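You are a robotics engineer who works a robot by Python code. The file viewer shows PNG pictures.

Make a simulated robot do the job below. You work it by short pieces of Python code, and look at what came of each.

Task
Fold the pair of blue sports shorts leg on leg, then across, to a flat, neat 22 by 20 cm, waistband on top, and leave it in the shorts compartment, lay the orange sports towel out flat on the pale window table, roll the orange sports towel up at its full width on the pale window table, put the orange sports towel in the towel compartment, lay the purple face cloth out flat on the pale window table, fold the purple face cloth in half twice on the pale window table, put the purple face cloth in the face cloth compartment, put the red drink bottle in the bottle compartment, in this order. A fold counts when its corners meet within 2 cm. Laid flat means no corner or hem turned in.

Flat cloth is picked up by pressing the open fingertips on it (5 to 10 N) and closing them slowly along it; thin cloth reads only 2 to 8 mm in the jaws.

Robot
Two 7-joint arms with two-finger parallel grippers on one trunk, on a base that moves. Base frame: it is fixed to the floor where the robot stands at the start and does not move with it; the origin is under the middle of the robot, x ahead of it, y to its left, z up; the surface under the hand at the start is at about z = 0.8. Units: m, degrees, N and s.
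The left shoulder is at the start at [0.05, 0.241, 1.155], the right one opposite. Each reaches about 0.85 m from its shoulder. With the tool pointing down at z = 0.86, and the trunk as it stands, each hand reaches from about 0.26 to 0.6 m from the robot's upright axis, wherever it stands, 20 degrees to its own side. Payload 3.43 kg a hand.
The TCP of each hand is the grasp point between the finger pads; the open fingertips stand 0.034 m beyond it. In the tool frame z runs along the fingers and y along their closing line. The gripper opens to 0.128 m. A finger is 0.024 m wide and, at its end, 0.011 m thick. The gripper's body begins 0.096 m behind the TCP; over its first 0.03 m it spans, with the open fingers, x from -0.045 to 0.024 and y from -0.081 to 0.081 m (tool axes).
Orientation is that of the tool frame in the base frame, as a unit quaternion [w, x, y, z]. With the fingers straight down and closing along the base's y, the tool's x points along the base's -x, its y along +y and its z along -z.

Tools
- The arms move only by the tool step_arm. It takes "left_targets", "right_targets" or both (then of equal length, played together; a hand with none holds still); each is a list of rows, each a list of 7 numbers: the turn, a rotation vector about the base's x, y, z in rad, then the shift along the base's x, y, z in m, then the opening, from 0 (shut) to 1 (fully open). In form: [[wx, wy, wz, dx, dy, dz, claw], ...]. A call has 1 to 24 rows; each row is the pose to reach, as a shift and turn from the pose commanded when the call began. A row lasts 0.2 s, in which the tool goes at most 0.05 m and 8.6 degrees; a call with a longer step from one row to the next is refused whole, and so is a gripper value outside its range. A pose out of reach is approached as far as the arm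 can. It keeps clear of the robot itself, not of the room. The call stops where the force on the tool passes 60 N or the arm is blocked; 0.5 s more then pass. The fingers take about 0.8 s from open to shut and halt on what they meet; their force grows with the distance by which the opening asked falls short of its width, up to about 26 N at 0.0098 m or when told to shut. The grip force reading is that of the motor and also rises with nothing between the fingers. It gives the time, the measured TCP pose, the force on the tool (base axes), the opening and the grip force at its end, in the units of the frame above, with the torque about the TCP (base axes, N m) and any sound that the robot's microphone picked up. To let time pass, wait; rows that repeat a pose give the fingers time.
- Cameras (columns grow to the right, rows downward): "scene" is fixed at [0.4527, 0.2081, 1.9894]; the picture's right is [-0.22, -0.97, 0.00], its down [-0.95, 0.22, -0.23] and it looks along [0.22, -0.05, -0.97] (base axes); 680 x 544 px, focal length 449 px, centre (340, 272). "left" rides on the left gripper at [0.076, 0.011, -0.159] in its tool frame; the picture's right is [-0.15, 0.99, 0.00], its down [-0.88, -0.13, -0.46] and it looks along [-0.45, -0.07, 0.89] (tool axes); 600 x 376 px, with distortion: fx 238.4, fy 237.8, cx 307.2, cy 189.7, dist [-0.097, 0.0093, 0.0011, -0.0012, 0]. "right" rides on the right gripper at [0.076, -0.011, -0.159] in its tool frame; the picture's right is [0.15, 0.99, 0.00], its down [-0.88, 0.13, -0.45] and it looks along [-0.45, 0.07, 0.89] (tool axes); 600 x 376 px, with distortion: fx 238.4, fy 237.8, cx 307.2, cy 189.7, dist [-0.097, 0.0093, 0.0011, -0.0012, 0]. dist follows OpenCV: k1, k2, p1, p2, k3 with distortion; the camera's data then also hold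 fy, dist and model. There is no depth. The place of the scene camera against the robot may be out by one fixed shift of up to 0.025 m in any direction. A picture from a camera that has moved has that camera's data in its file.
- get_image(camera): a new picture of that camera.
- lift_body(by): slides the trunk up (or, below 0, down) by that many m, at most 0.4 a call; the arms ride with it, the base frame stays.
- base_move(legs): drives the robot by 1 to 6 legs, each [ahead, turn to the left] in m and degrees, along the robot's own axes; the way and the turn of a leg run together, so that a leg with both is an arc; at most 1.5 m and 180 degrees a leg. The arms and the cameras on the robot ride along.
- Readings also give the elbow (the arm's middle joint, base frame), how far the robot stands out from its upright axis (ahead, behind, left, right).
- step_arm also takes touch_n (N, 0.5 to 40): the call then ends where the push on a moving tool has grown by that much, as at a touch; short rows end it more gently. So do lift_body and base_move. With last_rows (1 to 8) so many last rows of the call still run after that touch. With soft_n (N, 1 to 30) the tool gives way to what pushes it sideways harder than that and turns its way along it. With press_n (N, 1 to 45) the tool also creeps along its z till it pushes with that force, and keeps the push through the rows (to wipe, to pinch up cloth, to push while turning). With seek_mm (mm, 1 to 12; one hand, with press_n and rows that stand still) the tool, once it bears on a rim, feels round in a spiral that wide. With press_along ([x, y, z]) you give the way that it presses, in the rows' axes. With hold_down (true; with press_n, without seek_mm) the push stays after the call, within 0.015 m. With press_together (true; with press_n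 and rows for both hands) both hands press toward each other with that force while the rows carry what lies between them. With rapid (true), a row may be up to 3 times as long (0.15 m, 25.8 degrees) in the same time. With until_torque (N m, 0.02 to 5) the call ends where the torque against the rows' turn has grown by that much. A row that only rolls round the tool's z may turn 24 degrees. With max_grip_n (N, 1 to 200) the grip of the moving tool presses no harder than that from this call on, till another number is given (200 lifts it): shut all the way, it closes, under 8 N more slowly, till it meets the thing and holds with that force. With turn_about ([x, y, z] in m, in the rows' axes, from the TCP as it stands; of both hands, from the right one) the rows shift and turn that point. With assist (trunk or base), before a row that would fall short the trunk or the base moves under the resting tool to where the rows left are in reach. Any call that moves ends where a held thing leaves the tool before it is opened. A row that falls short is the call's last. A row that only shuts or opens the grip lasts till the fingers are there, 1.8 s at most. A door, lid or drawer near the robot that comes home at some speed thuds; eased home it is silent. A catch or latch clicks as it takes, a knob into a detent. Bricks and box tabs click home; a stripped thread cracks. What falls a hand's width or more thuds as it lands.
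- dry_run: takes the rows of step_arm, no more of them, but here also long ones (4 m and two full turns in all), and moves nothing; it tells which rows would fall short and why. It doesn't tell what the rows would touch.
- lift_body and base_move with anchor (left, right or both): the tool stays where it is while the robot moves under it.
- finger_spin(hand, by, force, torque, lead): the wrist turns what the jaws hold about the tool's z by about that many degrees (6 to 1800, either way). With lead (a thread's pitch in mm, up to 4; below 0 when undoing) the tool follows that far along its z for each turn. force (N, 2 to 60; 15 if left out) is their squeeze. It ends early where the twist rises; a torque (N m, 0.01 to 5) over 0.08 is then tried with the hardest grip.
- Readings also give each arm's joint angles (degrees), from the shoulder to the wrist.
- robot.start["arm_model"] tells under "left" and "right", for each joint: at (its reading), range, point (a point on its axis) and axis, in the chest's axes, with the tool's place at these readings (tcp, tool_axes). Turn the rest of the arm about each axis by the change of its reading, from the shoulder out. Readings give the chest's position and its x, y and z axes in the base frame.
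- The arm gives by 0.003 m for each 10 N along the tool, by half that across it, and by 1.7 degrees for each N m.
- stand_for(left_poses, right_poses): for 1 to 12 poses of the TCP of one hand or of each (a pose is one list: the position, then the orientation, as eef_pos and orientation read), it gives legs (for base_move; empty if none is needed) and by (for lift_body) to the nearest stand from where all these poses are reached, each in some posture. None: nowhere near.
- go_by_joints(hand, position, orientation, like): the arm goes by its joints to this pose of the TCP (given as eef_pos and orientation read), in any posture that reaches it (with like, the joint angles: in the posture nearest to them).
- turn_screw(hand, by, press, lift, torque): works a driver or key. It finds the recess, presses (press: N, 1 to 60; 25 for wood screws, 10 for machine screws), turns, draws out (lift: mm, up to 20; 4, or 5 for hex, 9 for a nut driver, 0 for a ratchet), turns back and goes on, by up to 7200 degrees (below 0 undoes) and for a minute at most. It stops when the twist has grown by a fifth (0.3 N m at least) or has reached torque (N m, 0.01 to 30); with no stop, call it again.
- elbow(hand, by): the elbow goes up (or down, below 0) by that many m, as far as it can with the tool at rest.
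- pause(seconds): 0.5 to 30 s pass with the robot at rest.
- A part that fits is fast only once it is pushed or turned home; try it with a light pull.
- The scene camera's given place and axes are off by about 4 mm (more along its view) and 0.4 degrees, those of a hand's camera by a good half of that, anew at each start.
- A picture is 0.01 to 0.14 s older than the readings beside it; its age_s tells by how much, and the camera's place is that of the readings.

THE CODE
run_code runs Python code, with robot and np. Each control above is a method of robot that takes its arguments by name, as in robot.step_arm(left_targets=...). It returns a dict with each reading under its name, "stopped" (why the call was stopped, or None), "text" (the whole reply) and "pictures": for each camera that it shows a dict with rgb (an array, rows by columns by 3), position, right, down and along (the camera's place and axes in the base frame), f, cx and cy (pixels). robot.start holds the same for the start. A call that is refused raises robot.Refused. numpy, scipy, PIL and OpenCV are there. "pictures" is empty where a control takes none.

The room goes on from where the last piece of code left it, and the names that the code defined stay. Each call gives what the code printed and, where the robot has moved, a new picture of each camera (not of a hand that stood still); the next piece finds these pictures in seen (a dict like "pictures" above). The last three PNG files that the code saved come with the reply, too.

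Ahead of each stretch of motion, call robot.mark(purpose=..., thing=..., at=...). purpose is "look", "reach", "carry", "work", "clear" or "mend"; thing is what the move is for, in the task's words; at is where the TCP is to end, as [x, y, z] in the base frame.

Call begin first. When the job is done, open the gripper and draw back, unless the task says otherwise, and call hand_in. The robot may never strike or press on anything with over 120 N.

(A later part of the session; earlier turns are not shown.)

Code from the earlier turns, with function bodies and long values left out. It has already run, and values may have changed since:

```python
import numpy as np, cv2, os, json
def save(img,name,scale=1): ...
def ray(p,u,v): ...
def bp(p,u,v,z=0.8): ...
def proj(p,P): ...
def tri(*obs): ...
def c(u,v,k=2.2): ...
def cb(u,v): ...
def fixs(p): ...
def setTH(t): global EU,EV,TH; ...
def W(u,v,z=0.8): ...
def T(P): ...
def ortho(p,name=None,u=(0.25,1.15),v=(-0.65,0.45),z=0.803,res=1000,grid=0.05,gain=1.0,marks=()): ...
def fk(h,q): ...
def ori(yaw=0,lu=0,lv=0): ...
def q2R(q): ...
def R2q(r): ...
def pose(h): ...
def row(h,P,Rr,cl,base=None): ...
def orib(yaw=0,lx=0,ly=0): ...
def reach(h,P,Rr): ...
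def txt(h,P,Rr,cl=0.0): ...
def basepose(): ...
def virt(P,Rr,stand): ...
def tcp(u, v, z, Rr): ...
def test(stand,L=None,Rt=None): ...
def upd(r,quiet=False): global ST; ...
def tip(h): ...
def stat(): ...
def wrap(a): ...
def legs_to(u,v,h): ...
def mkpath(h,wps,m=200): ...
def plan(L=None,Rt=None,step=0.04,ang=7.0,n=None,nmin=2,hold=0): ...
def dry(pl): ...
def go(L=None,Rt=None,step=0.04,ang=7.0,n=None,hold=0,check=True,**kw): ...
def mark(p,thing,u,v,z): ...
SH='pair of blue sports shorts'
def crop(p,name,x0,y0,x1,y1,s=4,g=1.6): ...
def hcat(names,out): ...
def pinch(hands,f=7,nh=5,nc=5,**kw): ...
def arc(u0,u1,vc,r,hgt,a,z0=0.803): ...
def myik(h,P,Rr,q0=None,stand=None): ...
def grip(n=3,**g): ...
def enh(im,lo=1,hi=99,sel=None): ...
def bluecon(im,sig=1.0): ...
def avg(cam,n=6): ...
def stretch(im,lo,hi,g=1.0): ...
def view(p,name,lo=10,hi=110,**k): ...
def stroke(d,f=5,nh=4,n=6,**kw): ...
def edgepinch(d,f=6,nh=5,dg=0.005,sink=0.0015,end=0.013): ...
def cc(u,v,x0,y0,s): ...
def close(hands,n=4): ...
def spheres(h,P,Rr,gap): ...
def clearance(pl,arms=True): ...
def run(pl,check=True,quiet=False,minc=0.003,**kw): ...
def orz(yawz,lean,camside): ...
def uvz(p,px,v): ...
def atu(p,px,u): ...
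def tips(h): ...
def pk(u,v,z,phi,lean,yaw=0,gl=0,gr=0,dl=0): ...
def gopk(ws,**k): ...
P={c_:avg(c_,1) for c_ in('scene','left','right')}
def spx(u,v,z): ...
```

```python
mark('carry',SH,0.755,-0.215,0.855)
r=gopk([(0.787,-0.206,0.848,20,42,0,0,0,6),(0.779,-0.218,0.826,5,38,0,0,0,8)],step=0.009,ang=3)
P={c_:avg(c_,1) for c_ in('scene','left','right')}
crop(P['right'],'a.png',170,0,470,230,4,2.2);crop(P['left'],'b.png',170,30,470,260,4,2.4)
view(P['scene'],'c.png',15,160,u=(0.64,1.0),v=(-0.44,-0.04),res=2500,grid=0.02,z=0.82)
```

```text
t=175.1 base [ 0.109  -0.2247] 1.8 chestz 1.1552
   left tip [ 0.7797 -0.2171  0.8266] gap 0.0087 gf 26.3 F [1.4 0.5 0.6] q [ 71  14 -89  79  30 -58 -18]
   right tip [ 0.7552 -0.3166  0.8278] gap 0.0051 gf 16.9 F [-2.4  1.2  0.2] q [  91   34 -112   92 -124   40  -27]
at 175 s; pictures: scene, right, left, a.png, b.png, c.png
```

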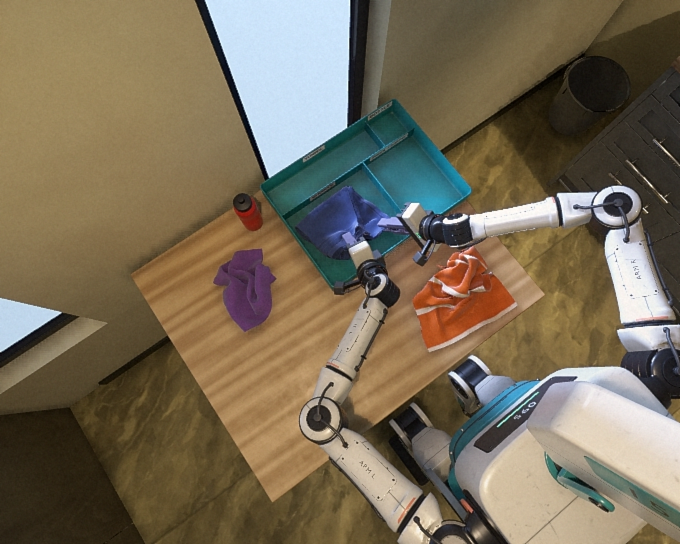

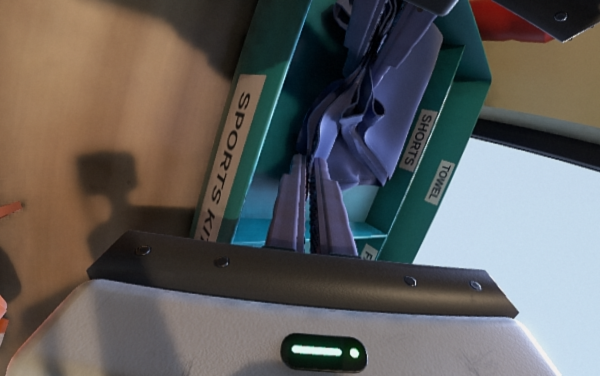

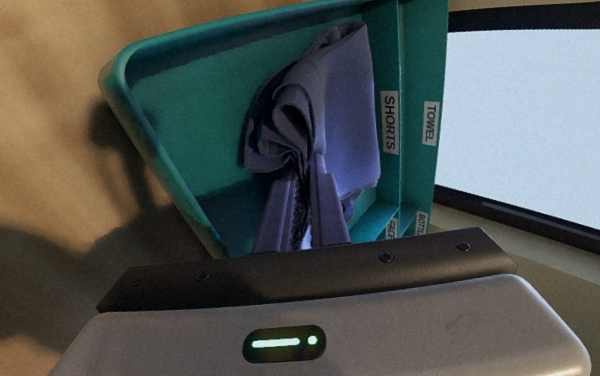

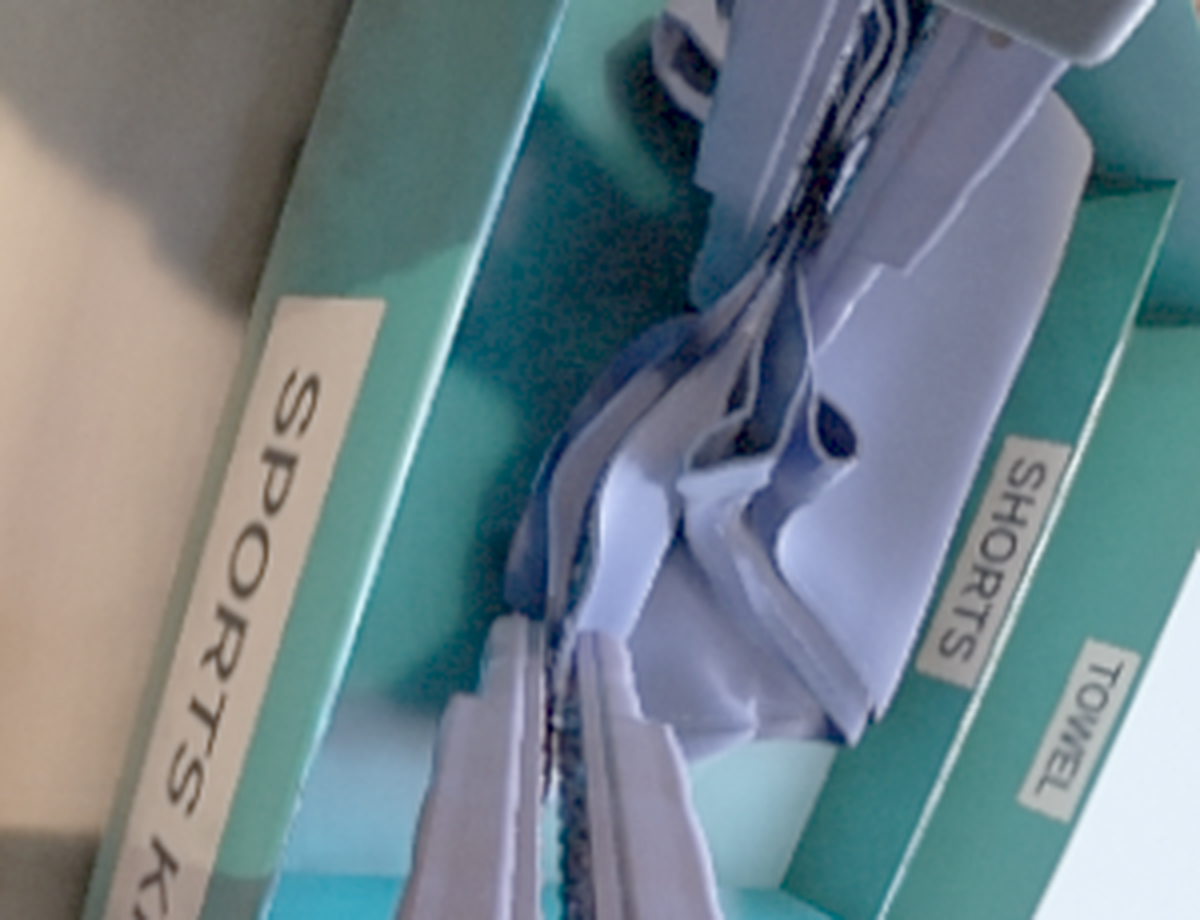

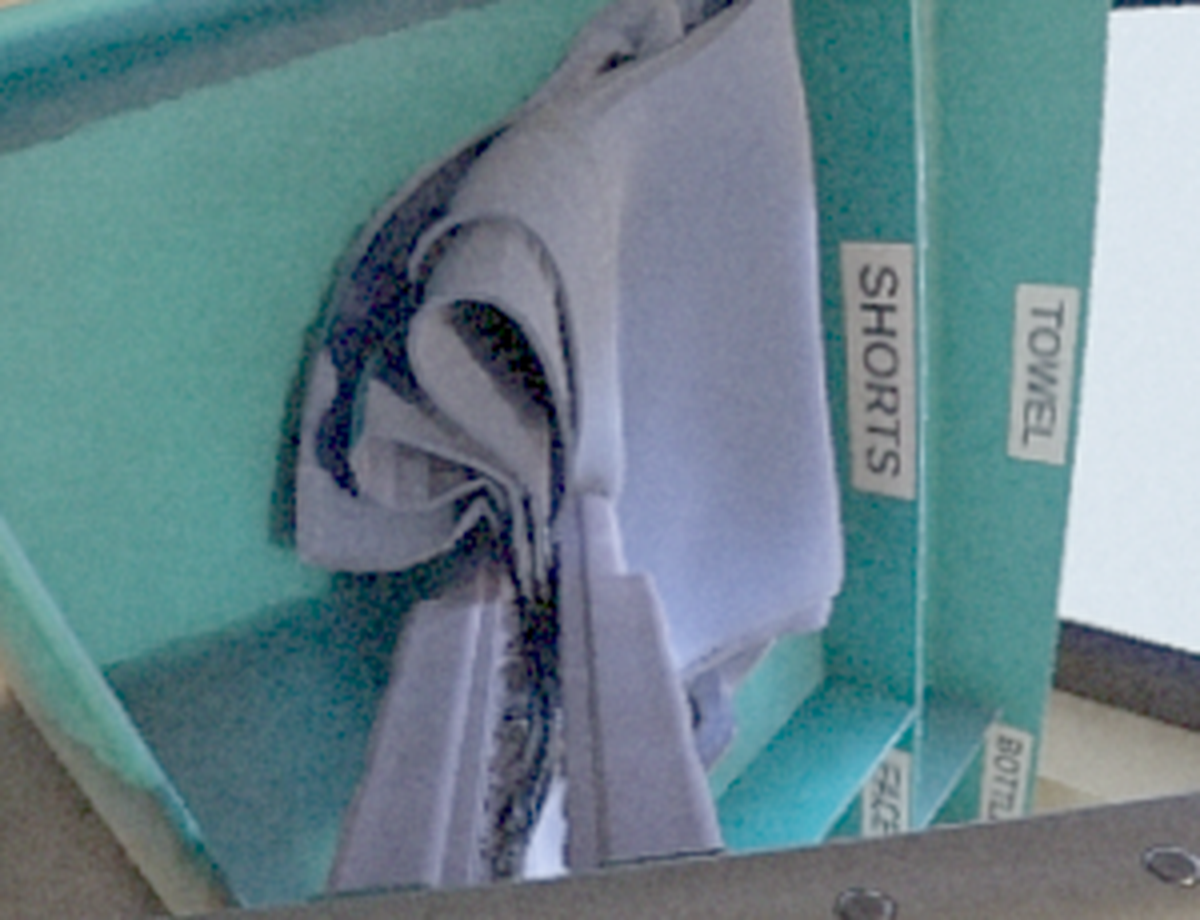

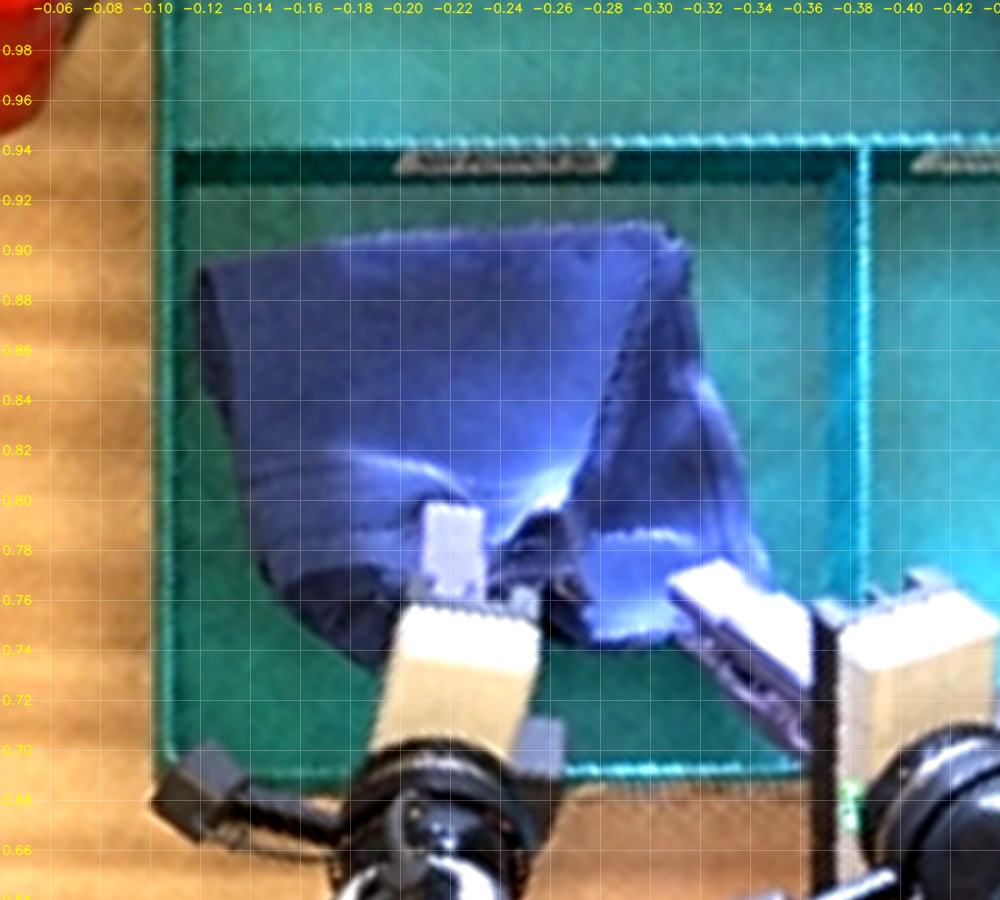

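```python
oL=pose('left')[1]
mark('clear',SH,0.70,-0.15,0.92)
r=go([(0.790,-0.219,0.838,oL,0.04),(0.800,-0.22,0.848,oL,0.07)],None,n=4,hold=1)
r=go([(0.795,-0.195,0.847,oL,None),(0.788,-0.165,0.849,oL,None)],None,step=0.008)
P={c_:avg(c_,1) for c_ in('scene','left','right')}
crop(P['right'],'a.png',170,0,470,230,4,2.2);crop(P['left'],'b.png',170,30,470,260,4,2.4)
k3=dict(u=(0.66,0.96),v=(-0.40,-0.08),res=3000,grid=0.02,z=0.82)
view(P['scene'],'c.png',15,160,**k3)
```

```text
t=176.5 base [ 0.109  -0.2247] 1.8 chestz 1.1552
   left tip [ 0.7998 -0.2207  0.8482] gap 0.0699 gf 0.0 F [ 0.4  1.6 -1.8] q [ 73  12 -88  75  34 -57 -23]
   right tip [ 0.7553 -0.3166  0.8283] gap 0.0051 gf 16.9 F [-2.4  0.7  0. ] q [  91   34 -112   92 -124   40  -27]
t=178.7 base [ 0.109  -0.2247] 1.8 chestz 1.1547
   left tip [ 0.7881 -0.1653  0.8483] gap 0.0699 gf 0.2 F [ 1.6  0.6 -0.5] q [ 73  23 -88  84  35 -56 -23]
   right tip [ 0.7553 -0.3167  0.8282] gap 0.0051 gf 17.2 F [-2.4  0.9 -0.4] q [  91   34 -112   92 -124   40  -27]
at 179 s; pictures: scene, left, a.png, b.png, c.png
```

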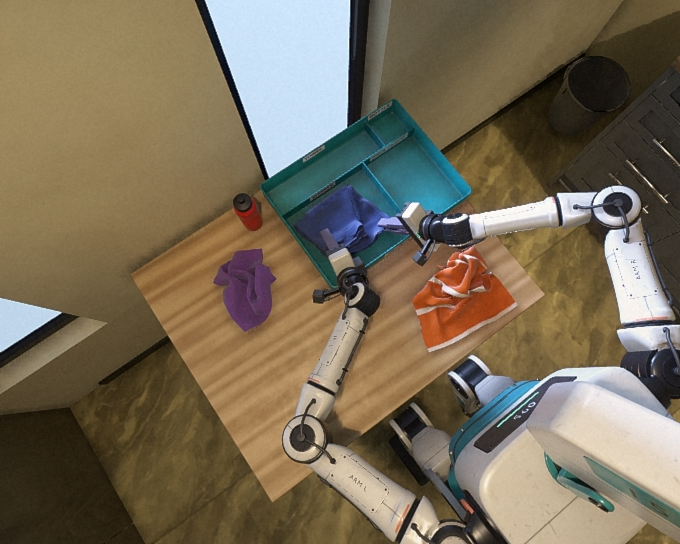

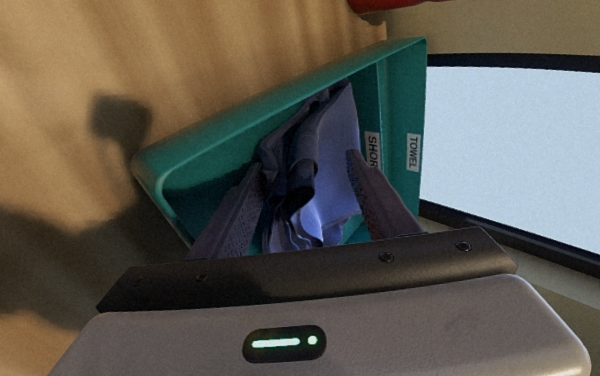

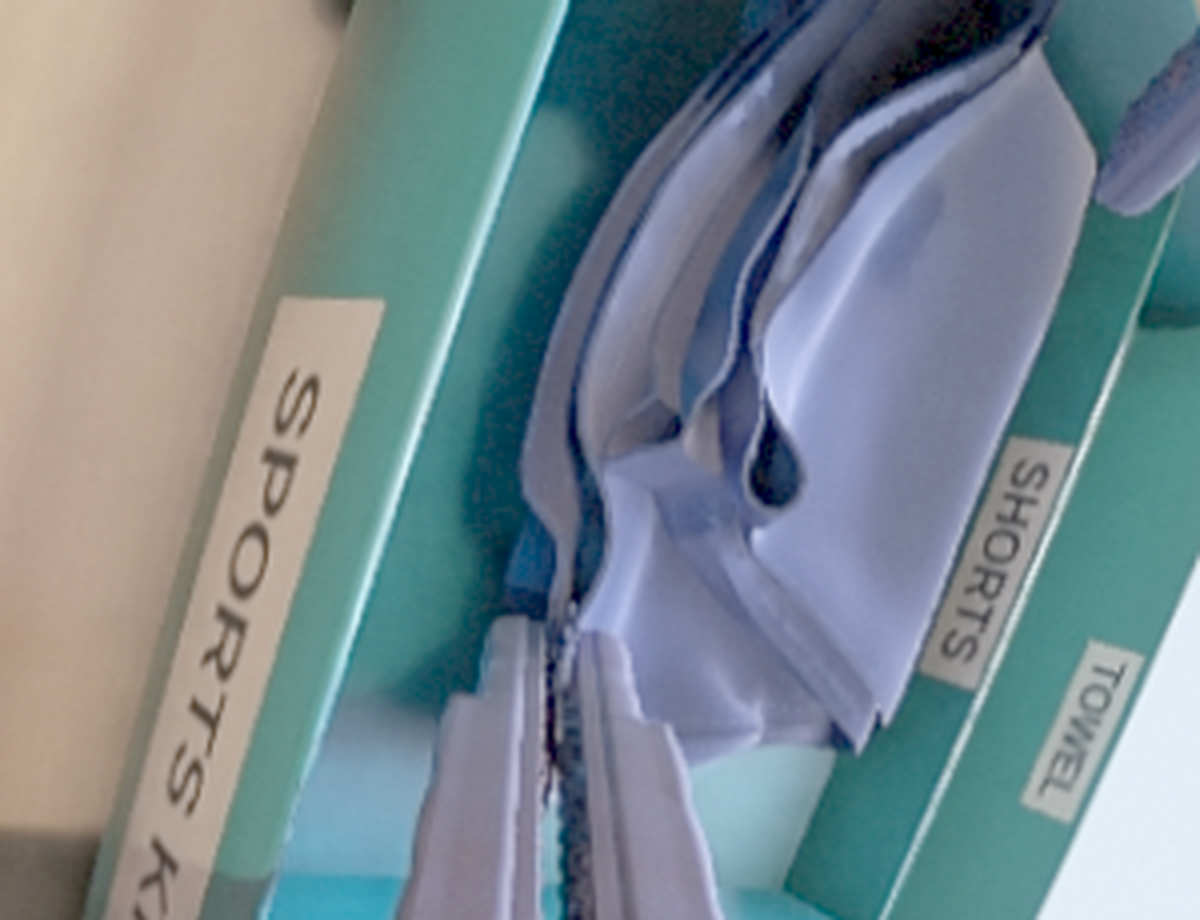

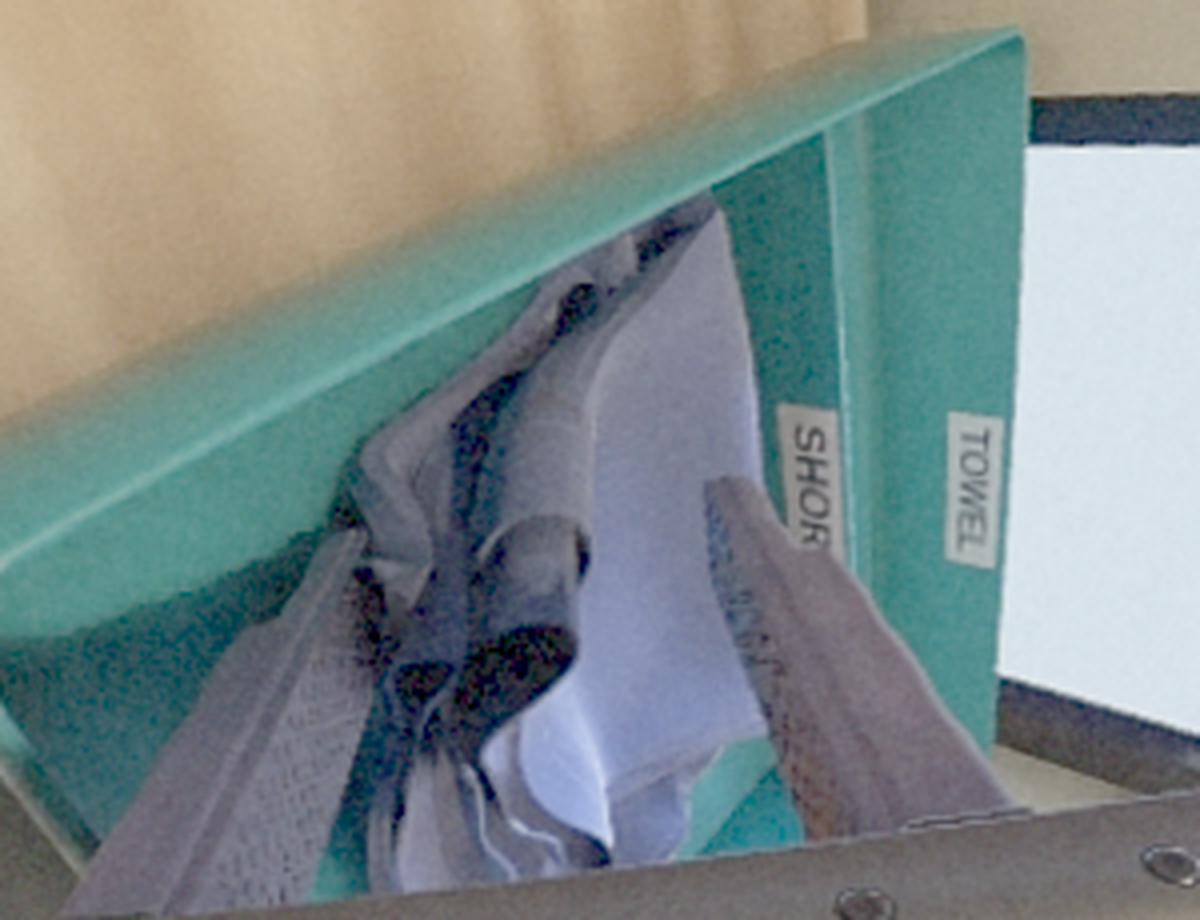

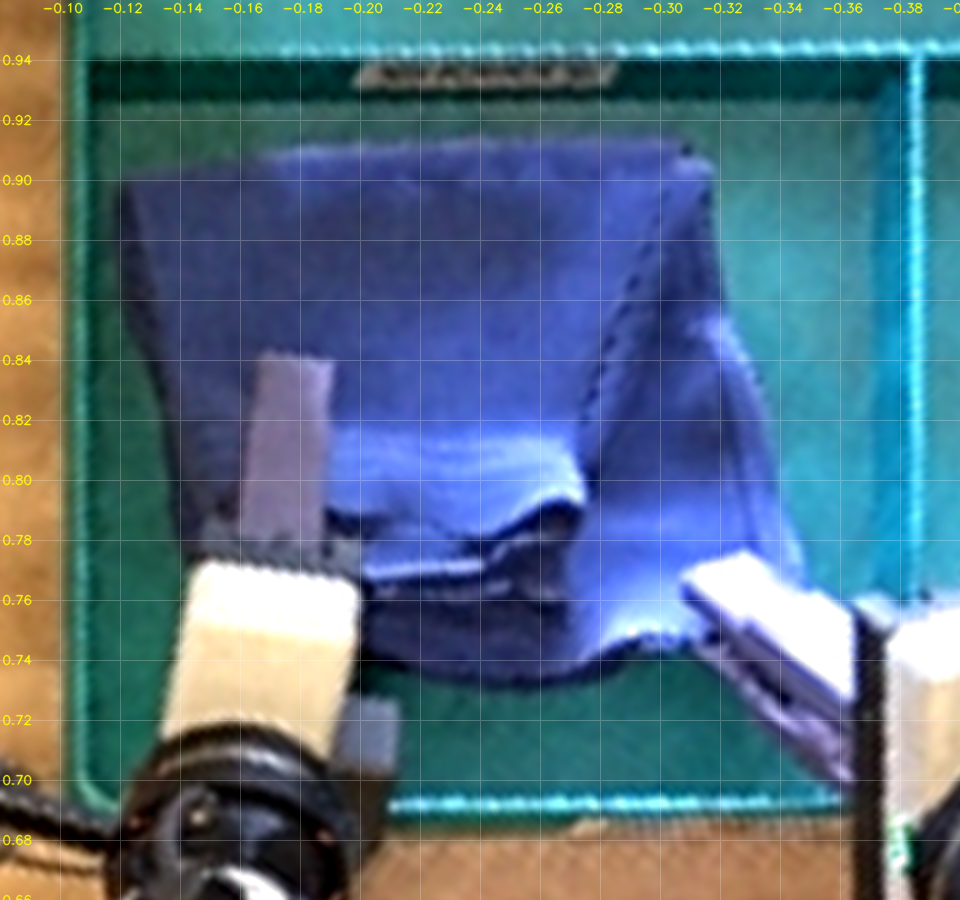

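```python
oR=pose('right')[1];zl=T(oL.apply([0,0,1]));zr=T(oR.apply([0,0,1]));nr=T(oR.apply([0,1,0]));nr=nr*np.sign(nr[2])
tl,tr=tip('left'),tip('right')+0.013*nr
mark('clear',SH,0.66,-0.36,0.97)
r=go(None,[(*tr,oR,0.032)],n=2,hold=1)
r=go([(*(tl-0.03*zl+[0,0.008,0]),oL,None),(*(tl-0.07*zl+[0,0.012,0.005]),oL,None),(0.70,-0.10,0.96,orz(-20,35,1),None)],
     [(*(tr-0.03*zr),oR,None),(*(tr-0.07*zr+[0,0,0.005]),oR,None),(0.69,-0.37,0.95,orz(25,35,1),0.07)],step=0.022)
P={c_:avg(c_,2) for c_ in('scene','left','right')}
crop(P['right'],'a.png',230,0,500,200,4.5,2.2);crop(P['left'],'b.png',200,70,470,260,4.5,2.4)
view(P['scene'],'c.png',15,160,**k3)
```

```text
t=179.5 base [ 0.109  -0.2247] 1.7 chestz 1.1547
   left tip [ 0.7883 -0.165   0.8487] gap 0.0699 gf 0.2 F [ 1.7  0.6 -0.5] q [ 74  23 -88  84  35 -56 -23]
   right tip [ 0.7652 -0.3142  0.8369] gap 0.0321 gf 0.2 F [-3.4  0.5 -1.4] q [  92   33 -112   89 -121   40  -29]
t=181.6 base [ 0.109  -0.2247] 1.8 chestz 1.1543
   left tip [ 0.6997 -0.1001  0.9606] gap 0.0699 gf 0.1 F [ 1.3  0.3 -0.1] q [ 88  40 -82 104  66 -71 -44]
   right tip [ 0.6899 -0.3697  0.9499] gap 0.0702 gf 0.0 F [-0.8  1.4 -1.1] q [ 110   49 -112  110 -104   52  -45]
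at 182 s; pictures: scene, right, left, a.png, b.png, c.png
```

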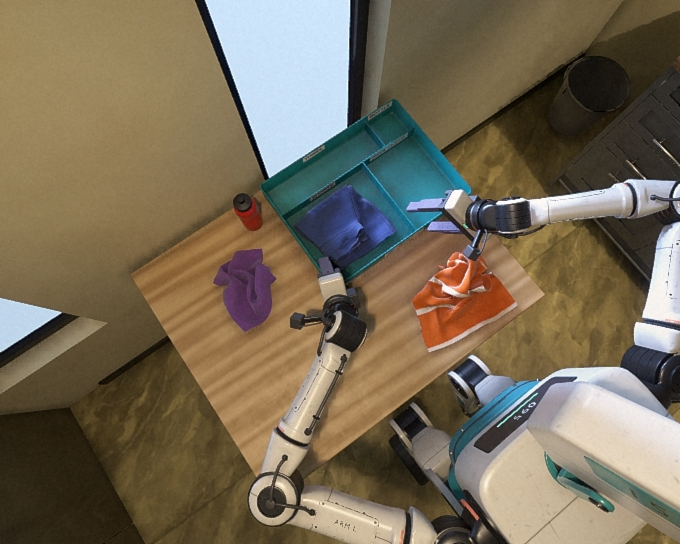

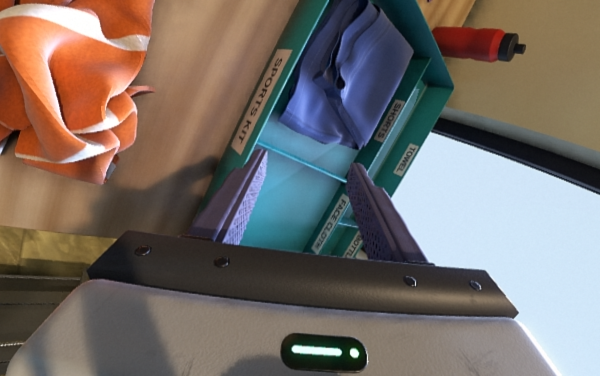

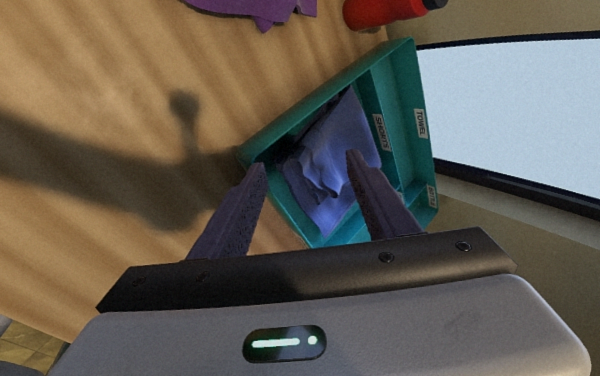

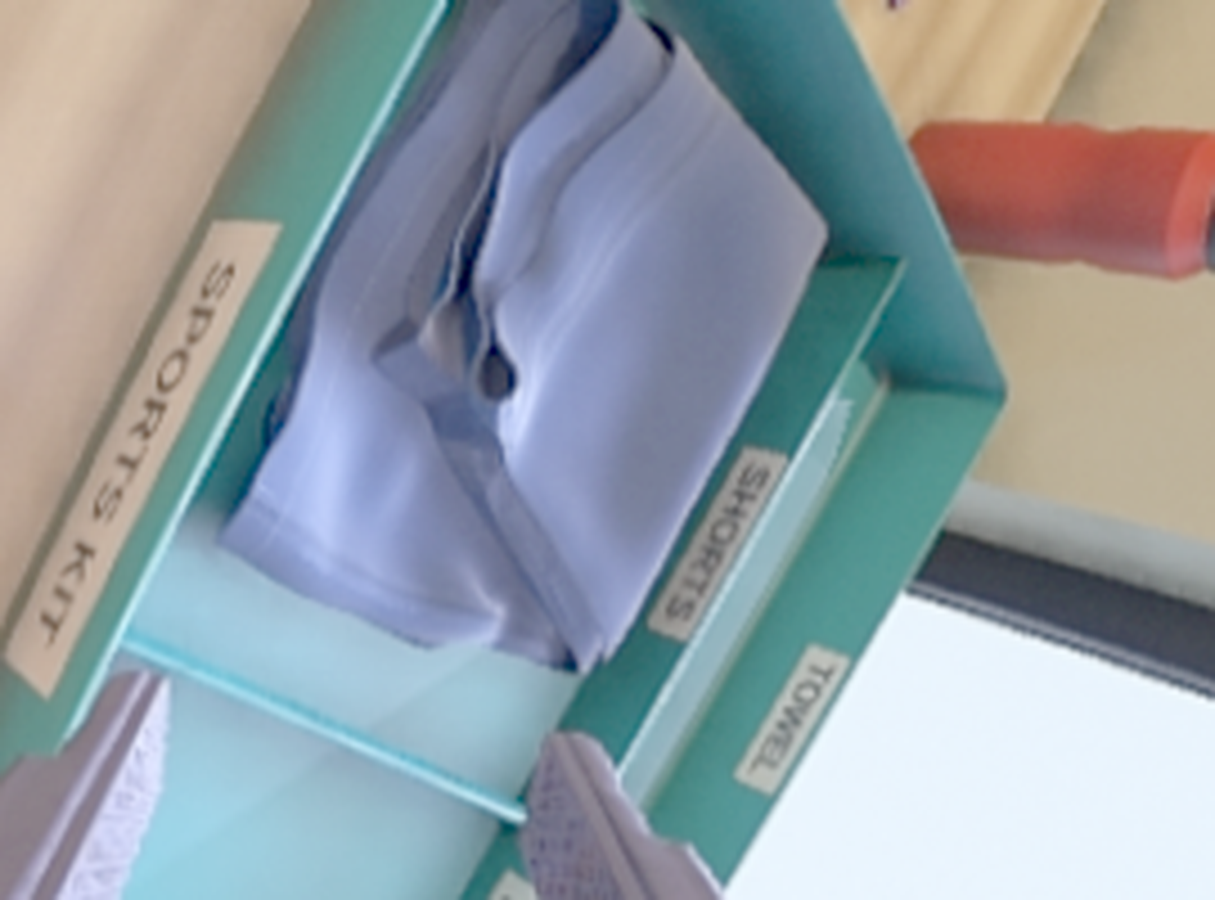

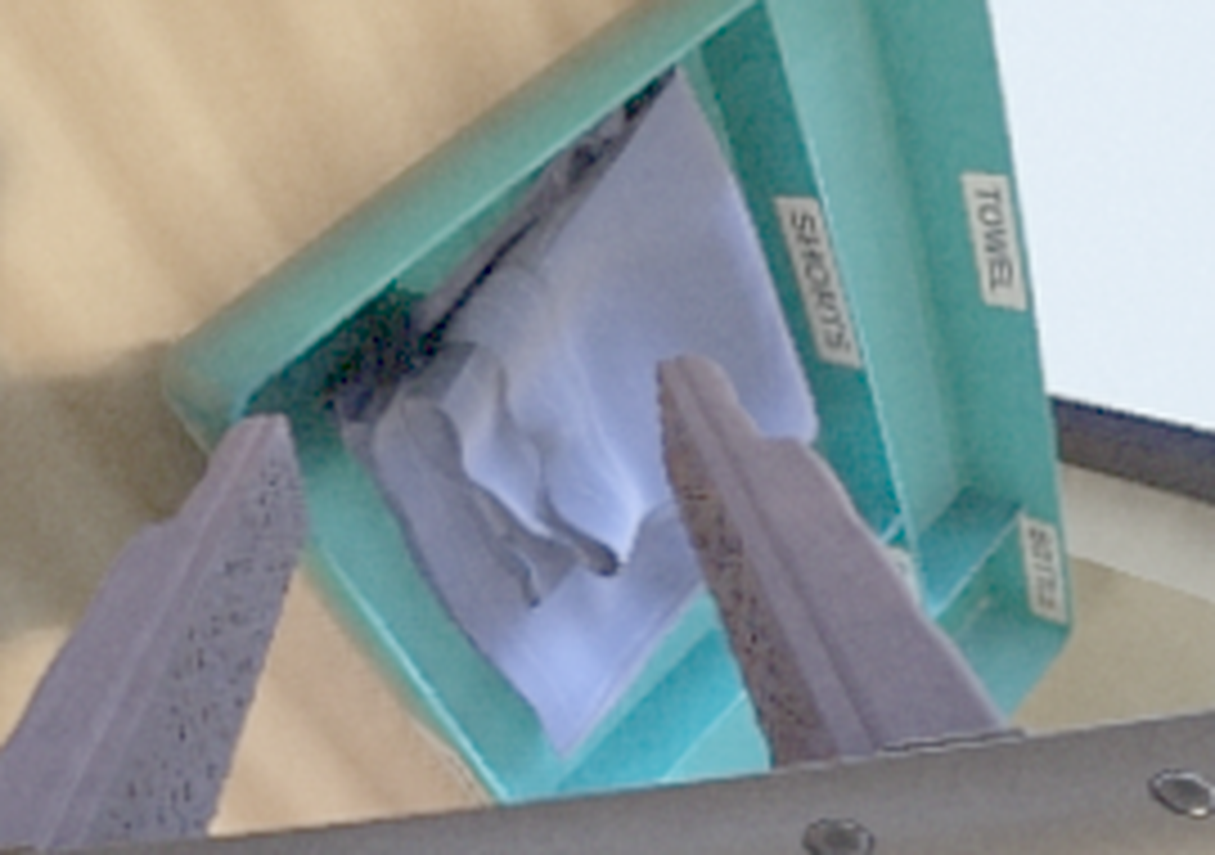

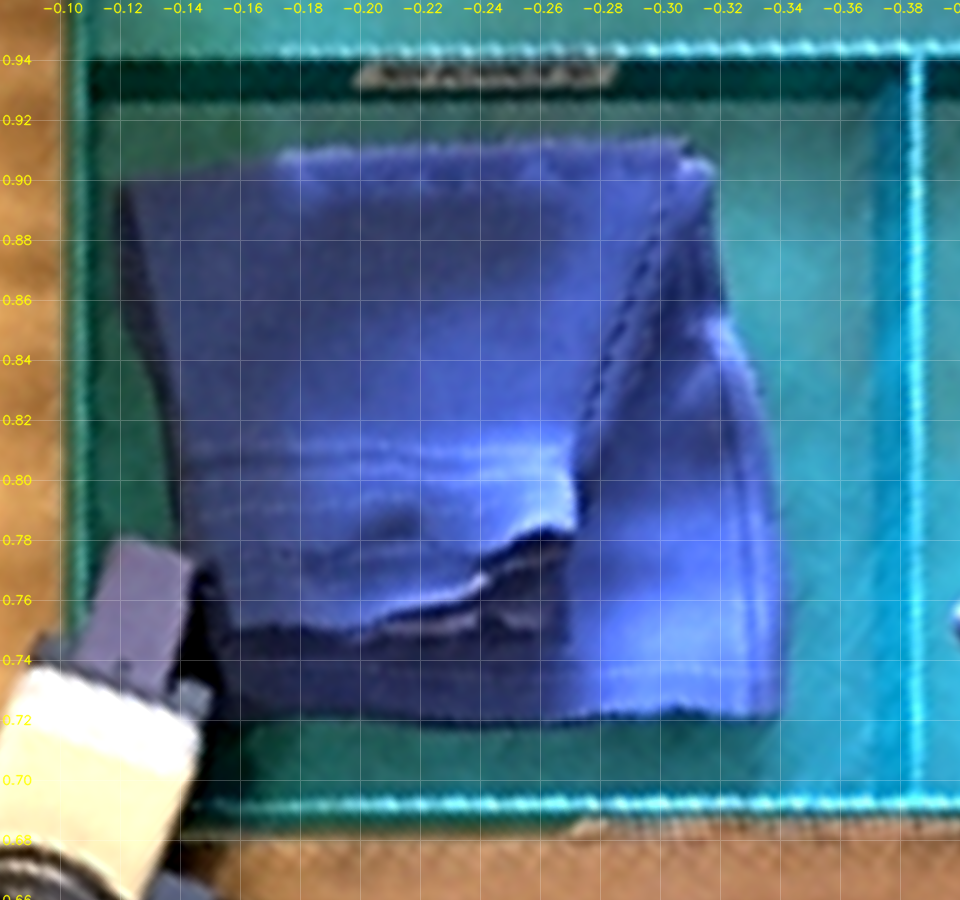

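```python
sp=fixs(P['scene'])
def ra(a,b): return (P['right'],*cc(a,b,230,0,4.5))
def la(a,b): return (P['left'],*cc(a,b,200,70,4.5))
def sa(u,v): return (sp,*spx(u,v,0.82))
for n,obs in dict(topside=(ra(500,398),la(620,572),sa(0.783,-0.271)),lowside=(ra(374,358),la(533,607),sa(0.745,-0.268)),hemout=(ra(222,541),la(565,755),sa(0.721,-0.339)),
   foldL=(ra(828,228),la(678,66),sa(0.898,-0.119)),foldR=(ra(607,652),la(818,425),sa(0.912,-0.307)),L4fold=(ra(672,32),la(497,360)),L3mid=(ra(510,160),la(462,450))).items():
    X,e=tri(*obs);print(n,T(X),np.round(e,3))
PL=avg('left',8);save(stretch(PL['rgb'][110:250,255:385],0,110,1.6),'a.png',8)
PR=avg('right',6);save(stretch(PR['rgb'][0:160,265:405],0,150,1.5),'b.png',7)
```

```text
topside [ 0.7744 -0.2635  0.8439] [0.002 0.001 0.003]
lowside [ 0.7451 -0.2695  0.8163] [0.001 0.001 0.001]
hemout [ 0.7217 -0.34    0.822 ] [0.001 0.    0.002]
foldL [ 0.8928 -0.1187  0.8285] [0.002 0.002 0.002]
foldR [ 0.909  -0.3036  0.8241] [0.003 0.    0.003]
L4fold [ 0.7595 -0.1501  0.8522] [0.003 0.003]
L3mid [ 0.7537 -0.1939  0.8142] [0.001 0.001]
at 182 s; pictures: a.png, b.png
```

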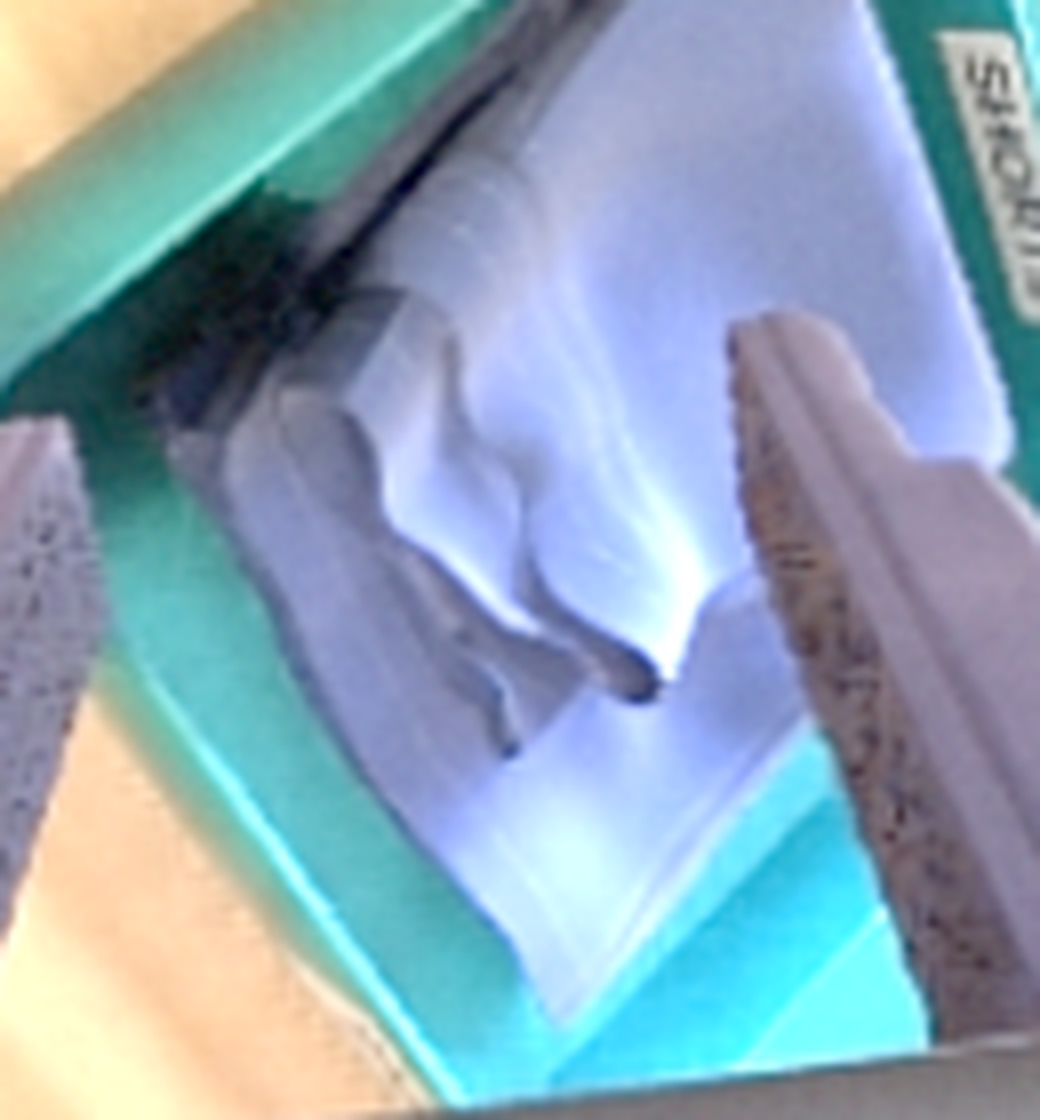

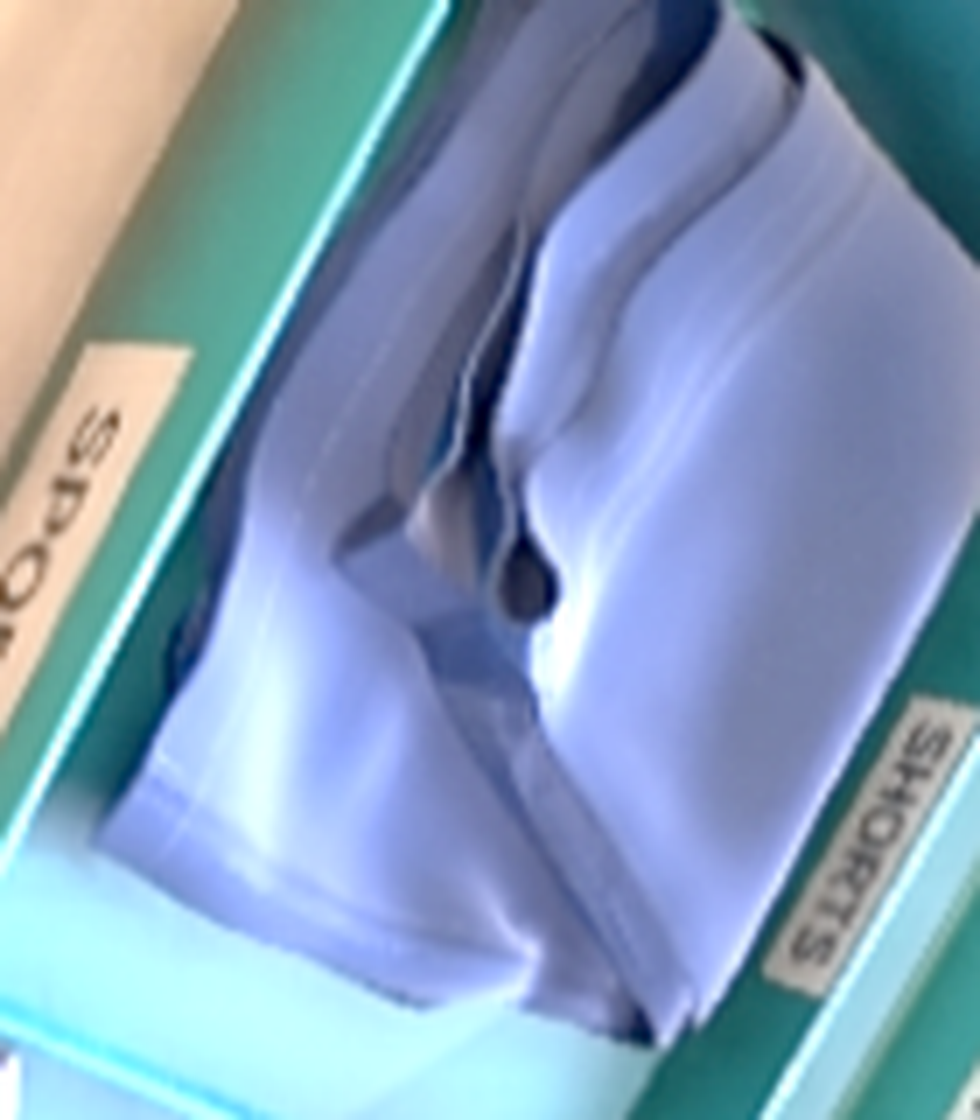

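```python
mark('work',SH,0.778,-0.254,0.86)
r=upd(robot.base_move(legs=[[0,18]]))
r=go(None,[(0.765,-0.24,0.93,ori(-85,-10,0),0.036),(0.778,-0.254,0.87,ori(-90,0,0),None),(0.778,-0.254,0.826,ori(-90,0,0),None)],step=0.03)
P={c_:avg(c_,3) for c_ in('scene','right')}
save(stretch(P['right']['rgb'][20:250,190:460],0,150,1.5),'a.png',4.5)
```

```text
t=183.1 base [ 0.1134 -0.2229] 19.7 chestz 1.1543
   left tip [0.6309 0.0776 0.9596] gap 0.0699 gf 0.0 F [ 1.4  1.2 -0.9] q [ 87  40 -82 104  65 -71 -44]
   right tip [ 0.706  -0.1812  0.9496] gap 0.0702 gf 0.0 F [-1.5  0.9 -1.3] q [ 110   49 -112  110 -104   52  -45]
t=185.7 base [ 0.1134 -0.2228] 19.8 chestz 1.1543
   left tip [0.6306 0.0782 0.9599] gap 0.0699 gf 0.1 F [ 1.7  0.9 -0.7] q [ 88  40 -82 104  65 -71 -44]
   right tip [ 0.7776 -0.2534  0.8259] gap 0.0369 gf 0.1 F [-1.5  1.6  1.6] q [  92   25 -110   50  -76   77  -46]
at 186 s; pictures: scene, right, left, a.png
```

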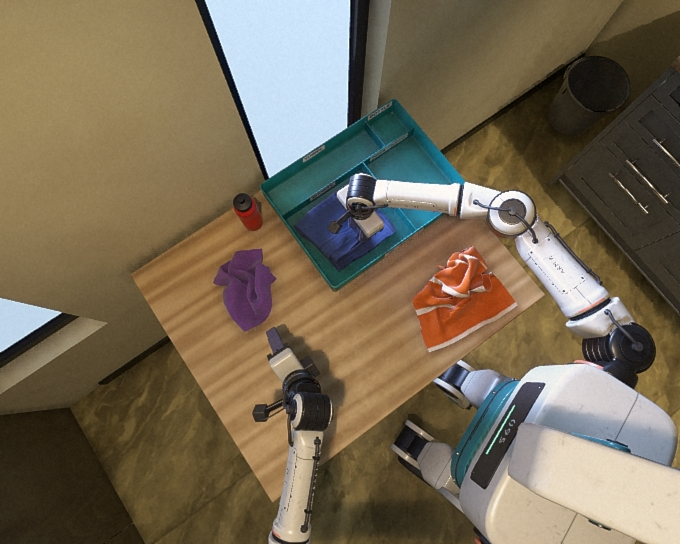

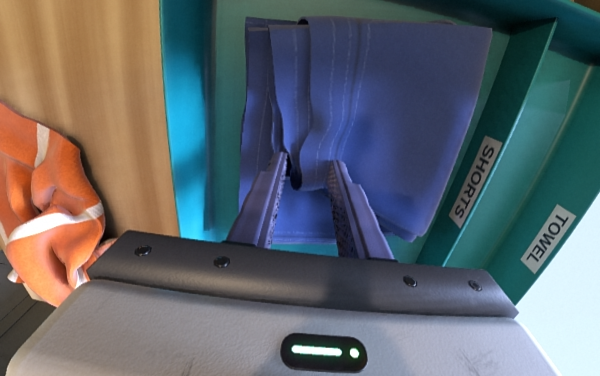

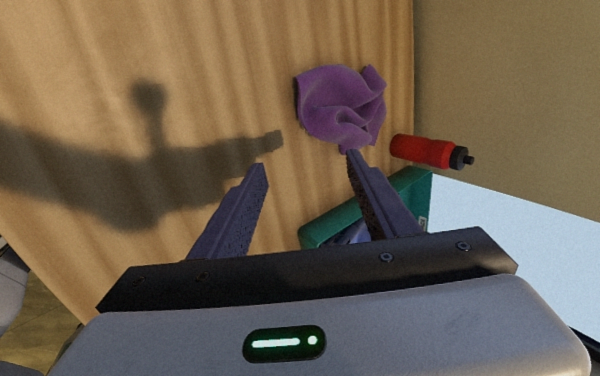

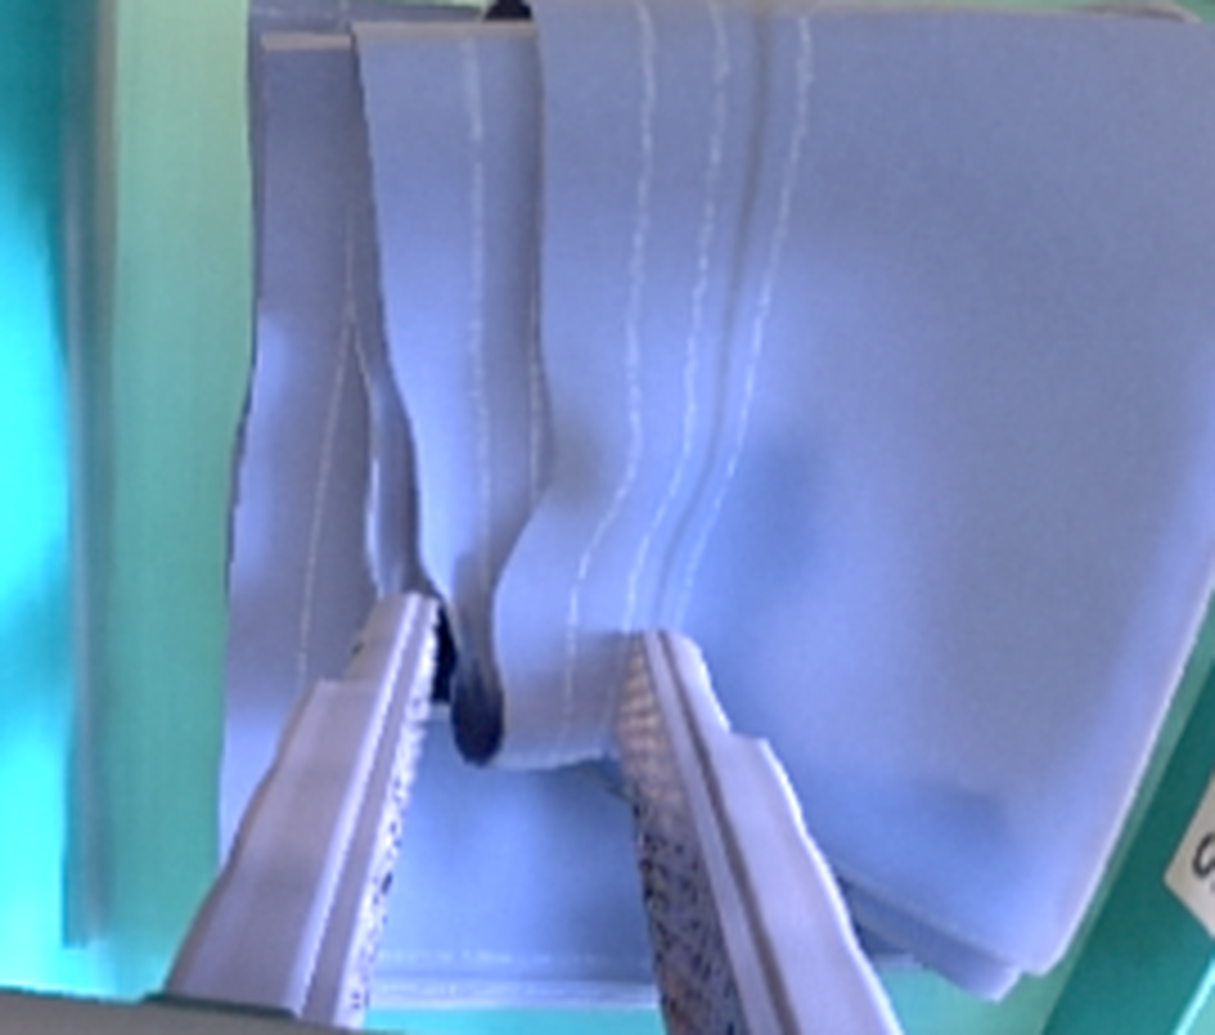

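```python
o=ori(-90,0,0)
r=go(None,[(0.771,-0.254,0.826,o,0.022),(0.764,-0.254,0.826,o,0.0)],n=3,hold=3)
mark('work',SH,0.74,-0.258,0.86)
r=go(None,[(0.752,-0.256,0.829,ori(-90,-8,0),0.0),(0.743,-0.258,0.826,ori(-90,-15,0),0.0)],step=0.006,ang=4)
P={c_:avg(c_,3) for c_ in('scene','right')}
save(stretch(P['right']['rgb'][0:250,190:520],0,150,1.5),'a.png',4)
```

```text
t=187.1 base [ 0.1134 -0.2228] 19.8 chestz 1.1531
   left tip [0.6308 0.0783 0.9597] gap 0.0699 gf 0.1 F [ 1.6  0.7 -0.9] q [ 88  40 -82 104  66 -71 -44]
   right tip [ 0.7645 -0.2538  0.8263] gap 0.0027 gf 25.6 F [ 1.1  0.9 -0.2] q [  95   27 -113   57  -75   75  -43]
t=188.3 base [ 0.1134 -0.2228] 19.8 chestz 1.1531
   left tip [0.6306 0.0783 0.9596] gap 0.0699 gf 0.1 F [ 0.7  1.1 -0.8] q [ 88  40 -82 104  66 -71 -44]
   right tip [ 0.7433 -0.2581  0.8262] gap 0.0027 gf 25.7 F [-0.8  0.5 -0.4] q [ 102   36 -120   86  -94   62  -18]
at 188 s; pictures: scene, right, a.png
```

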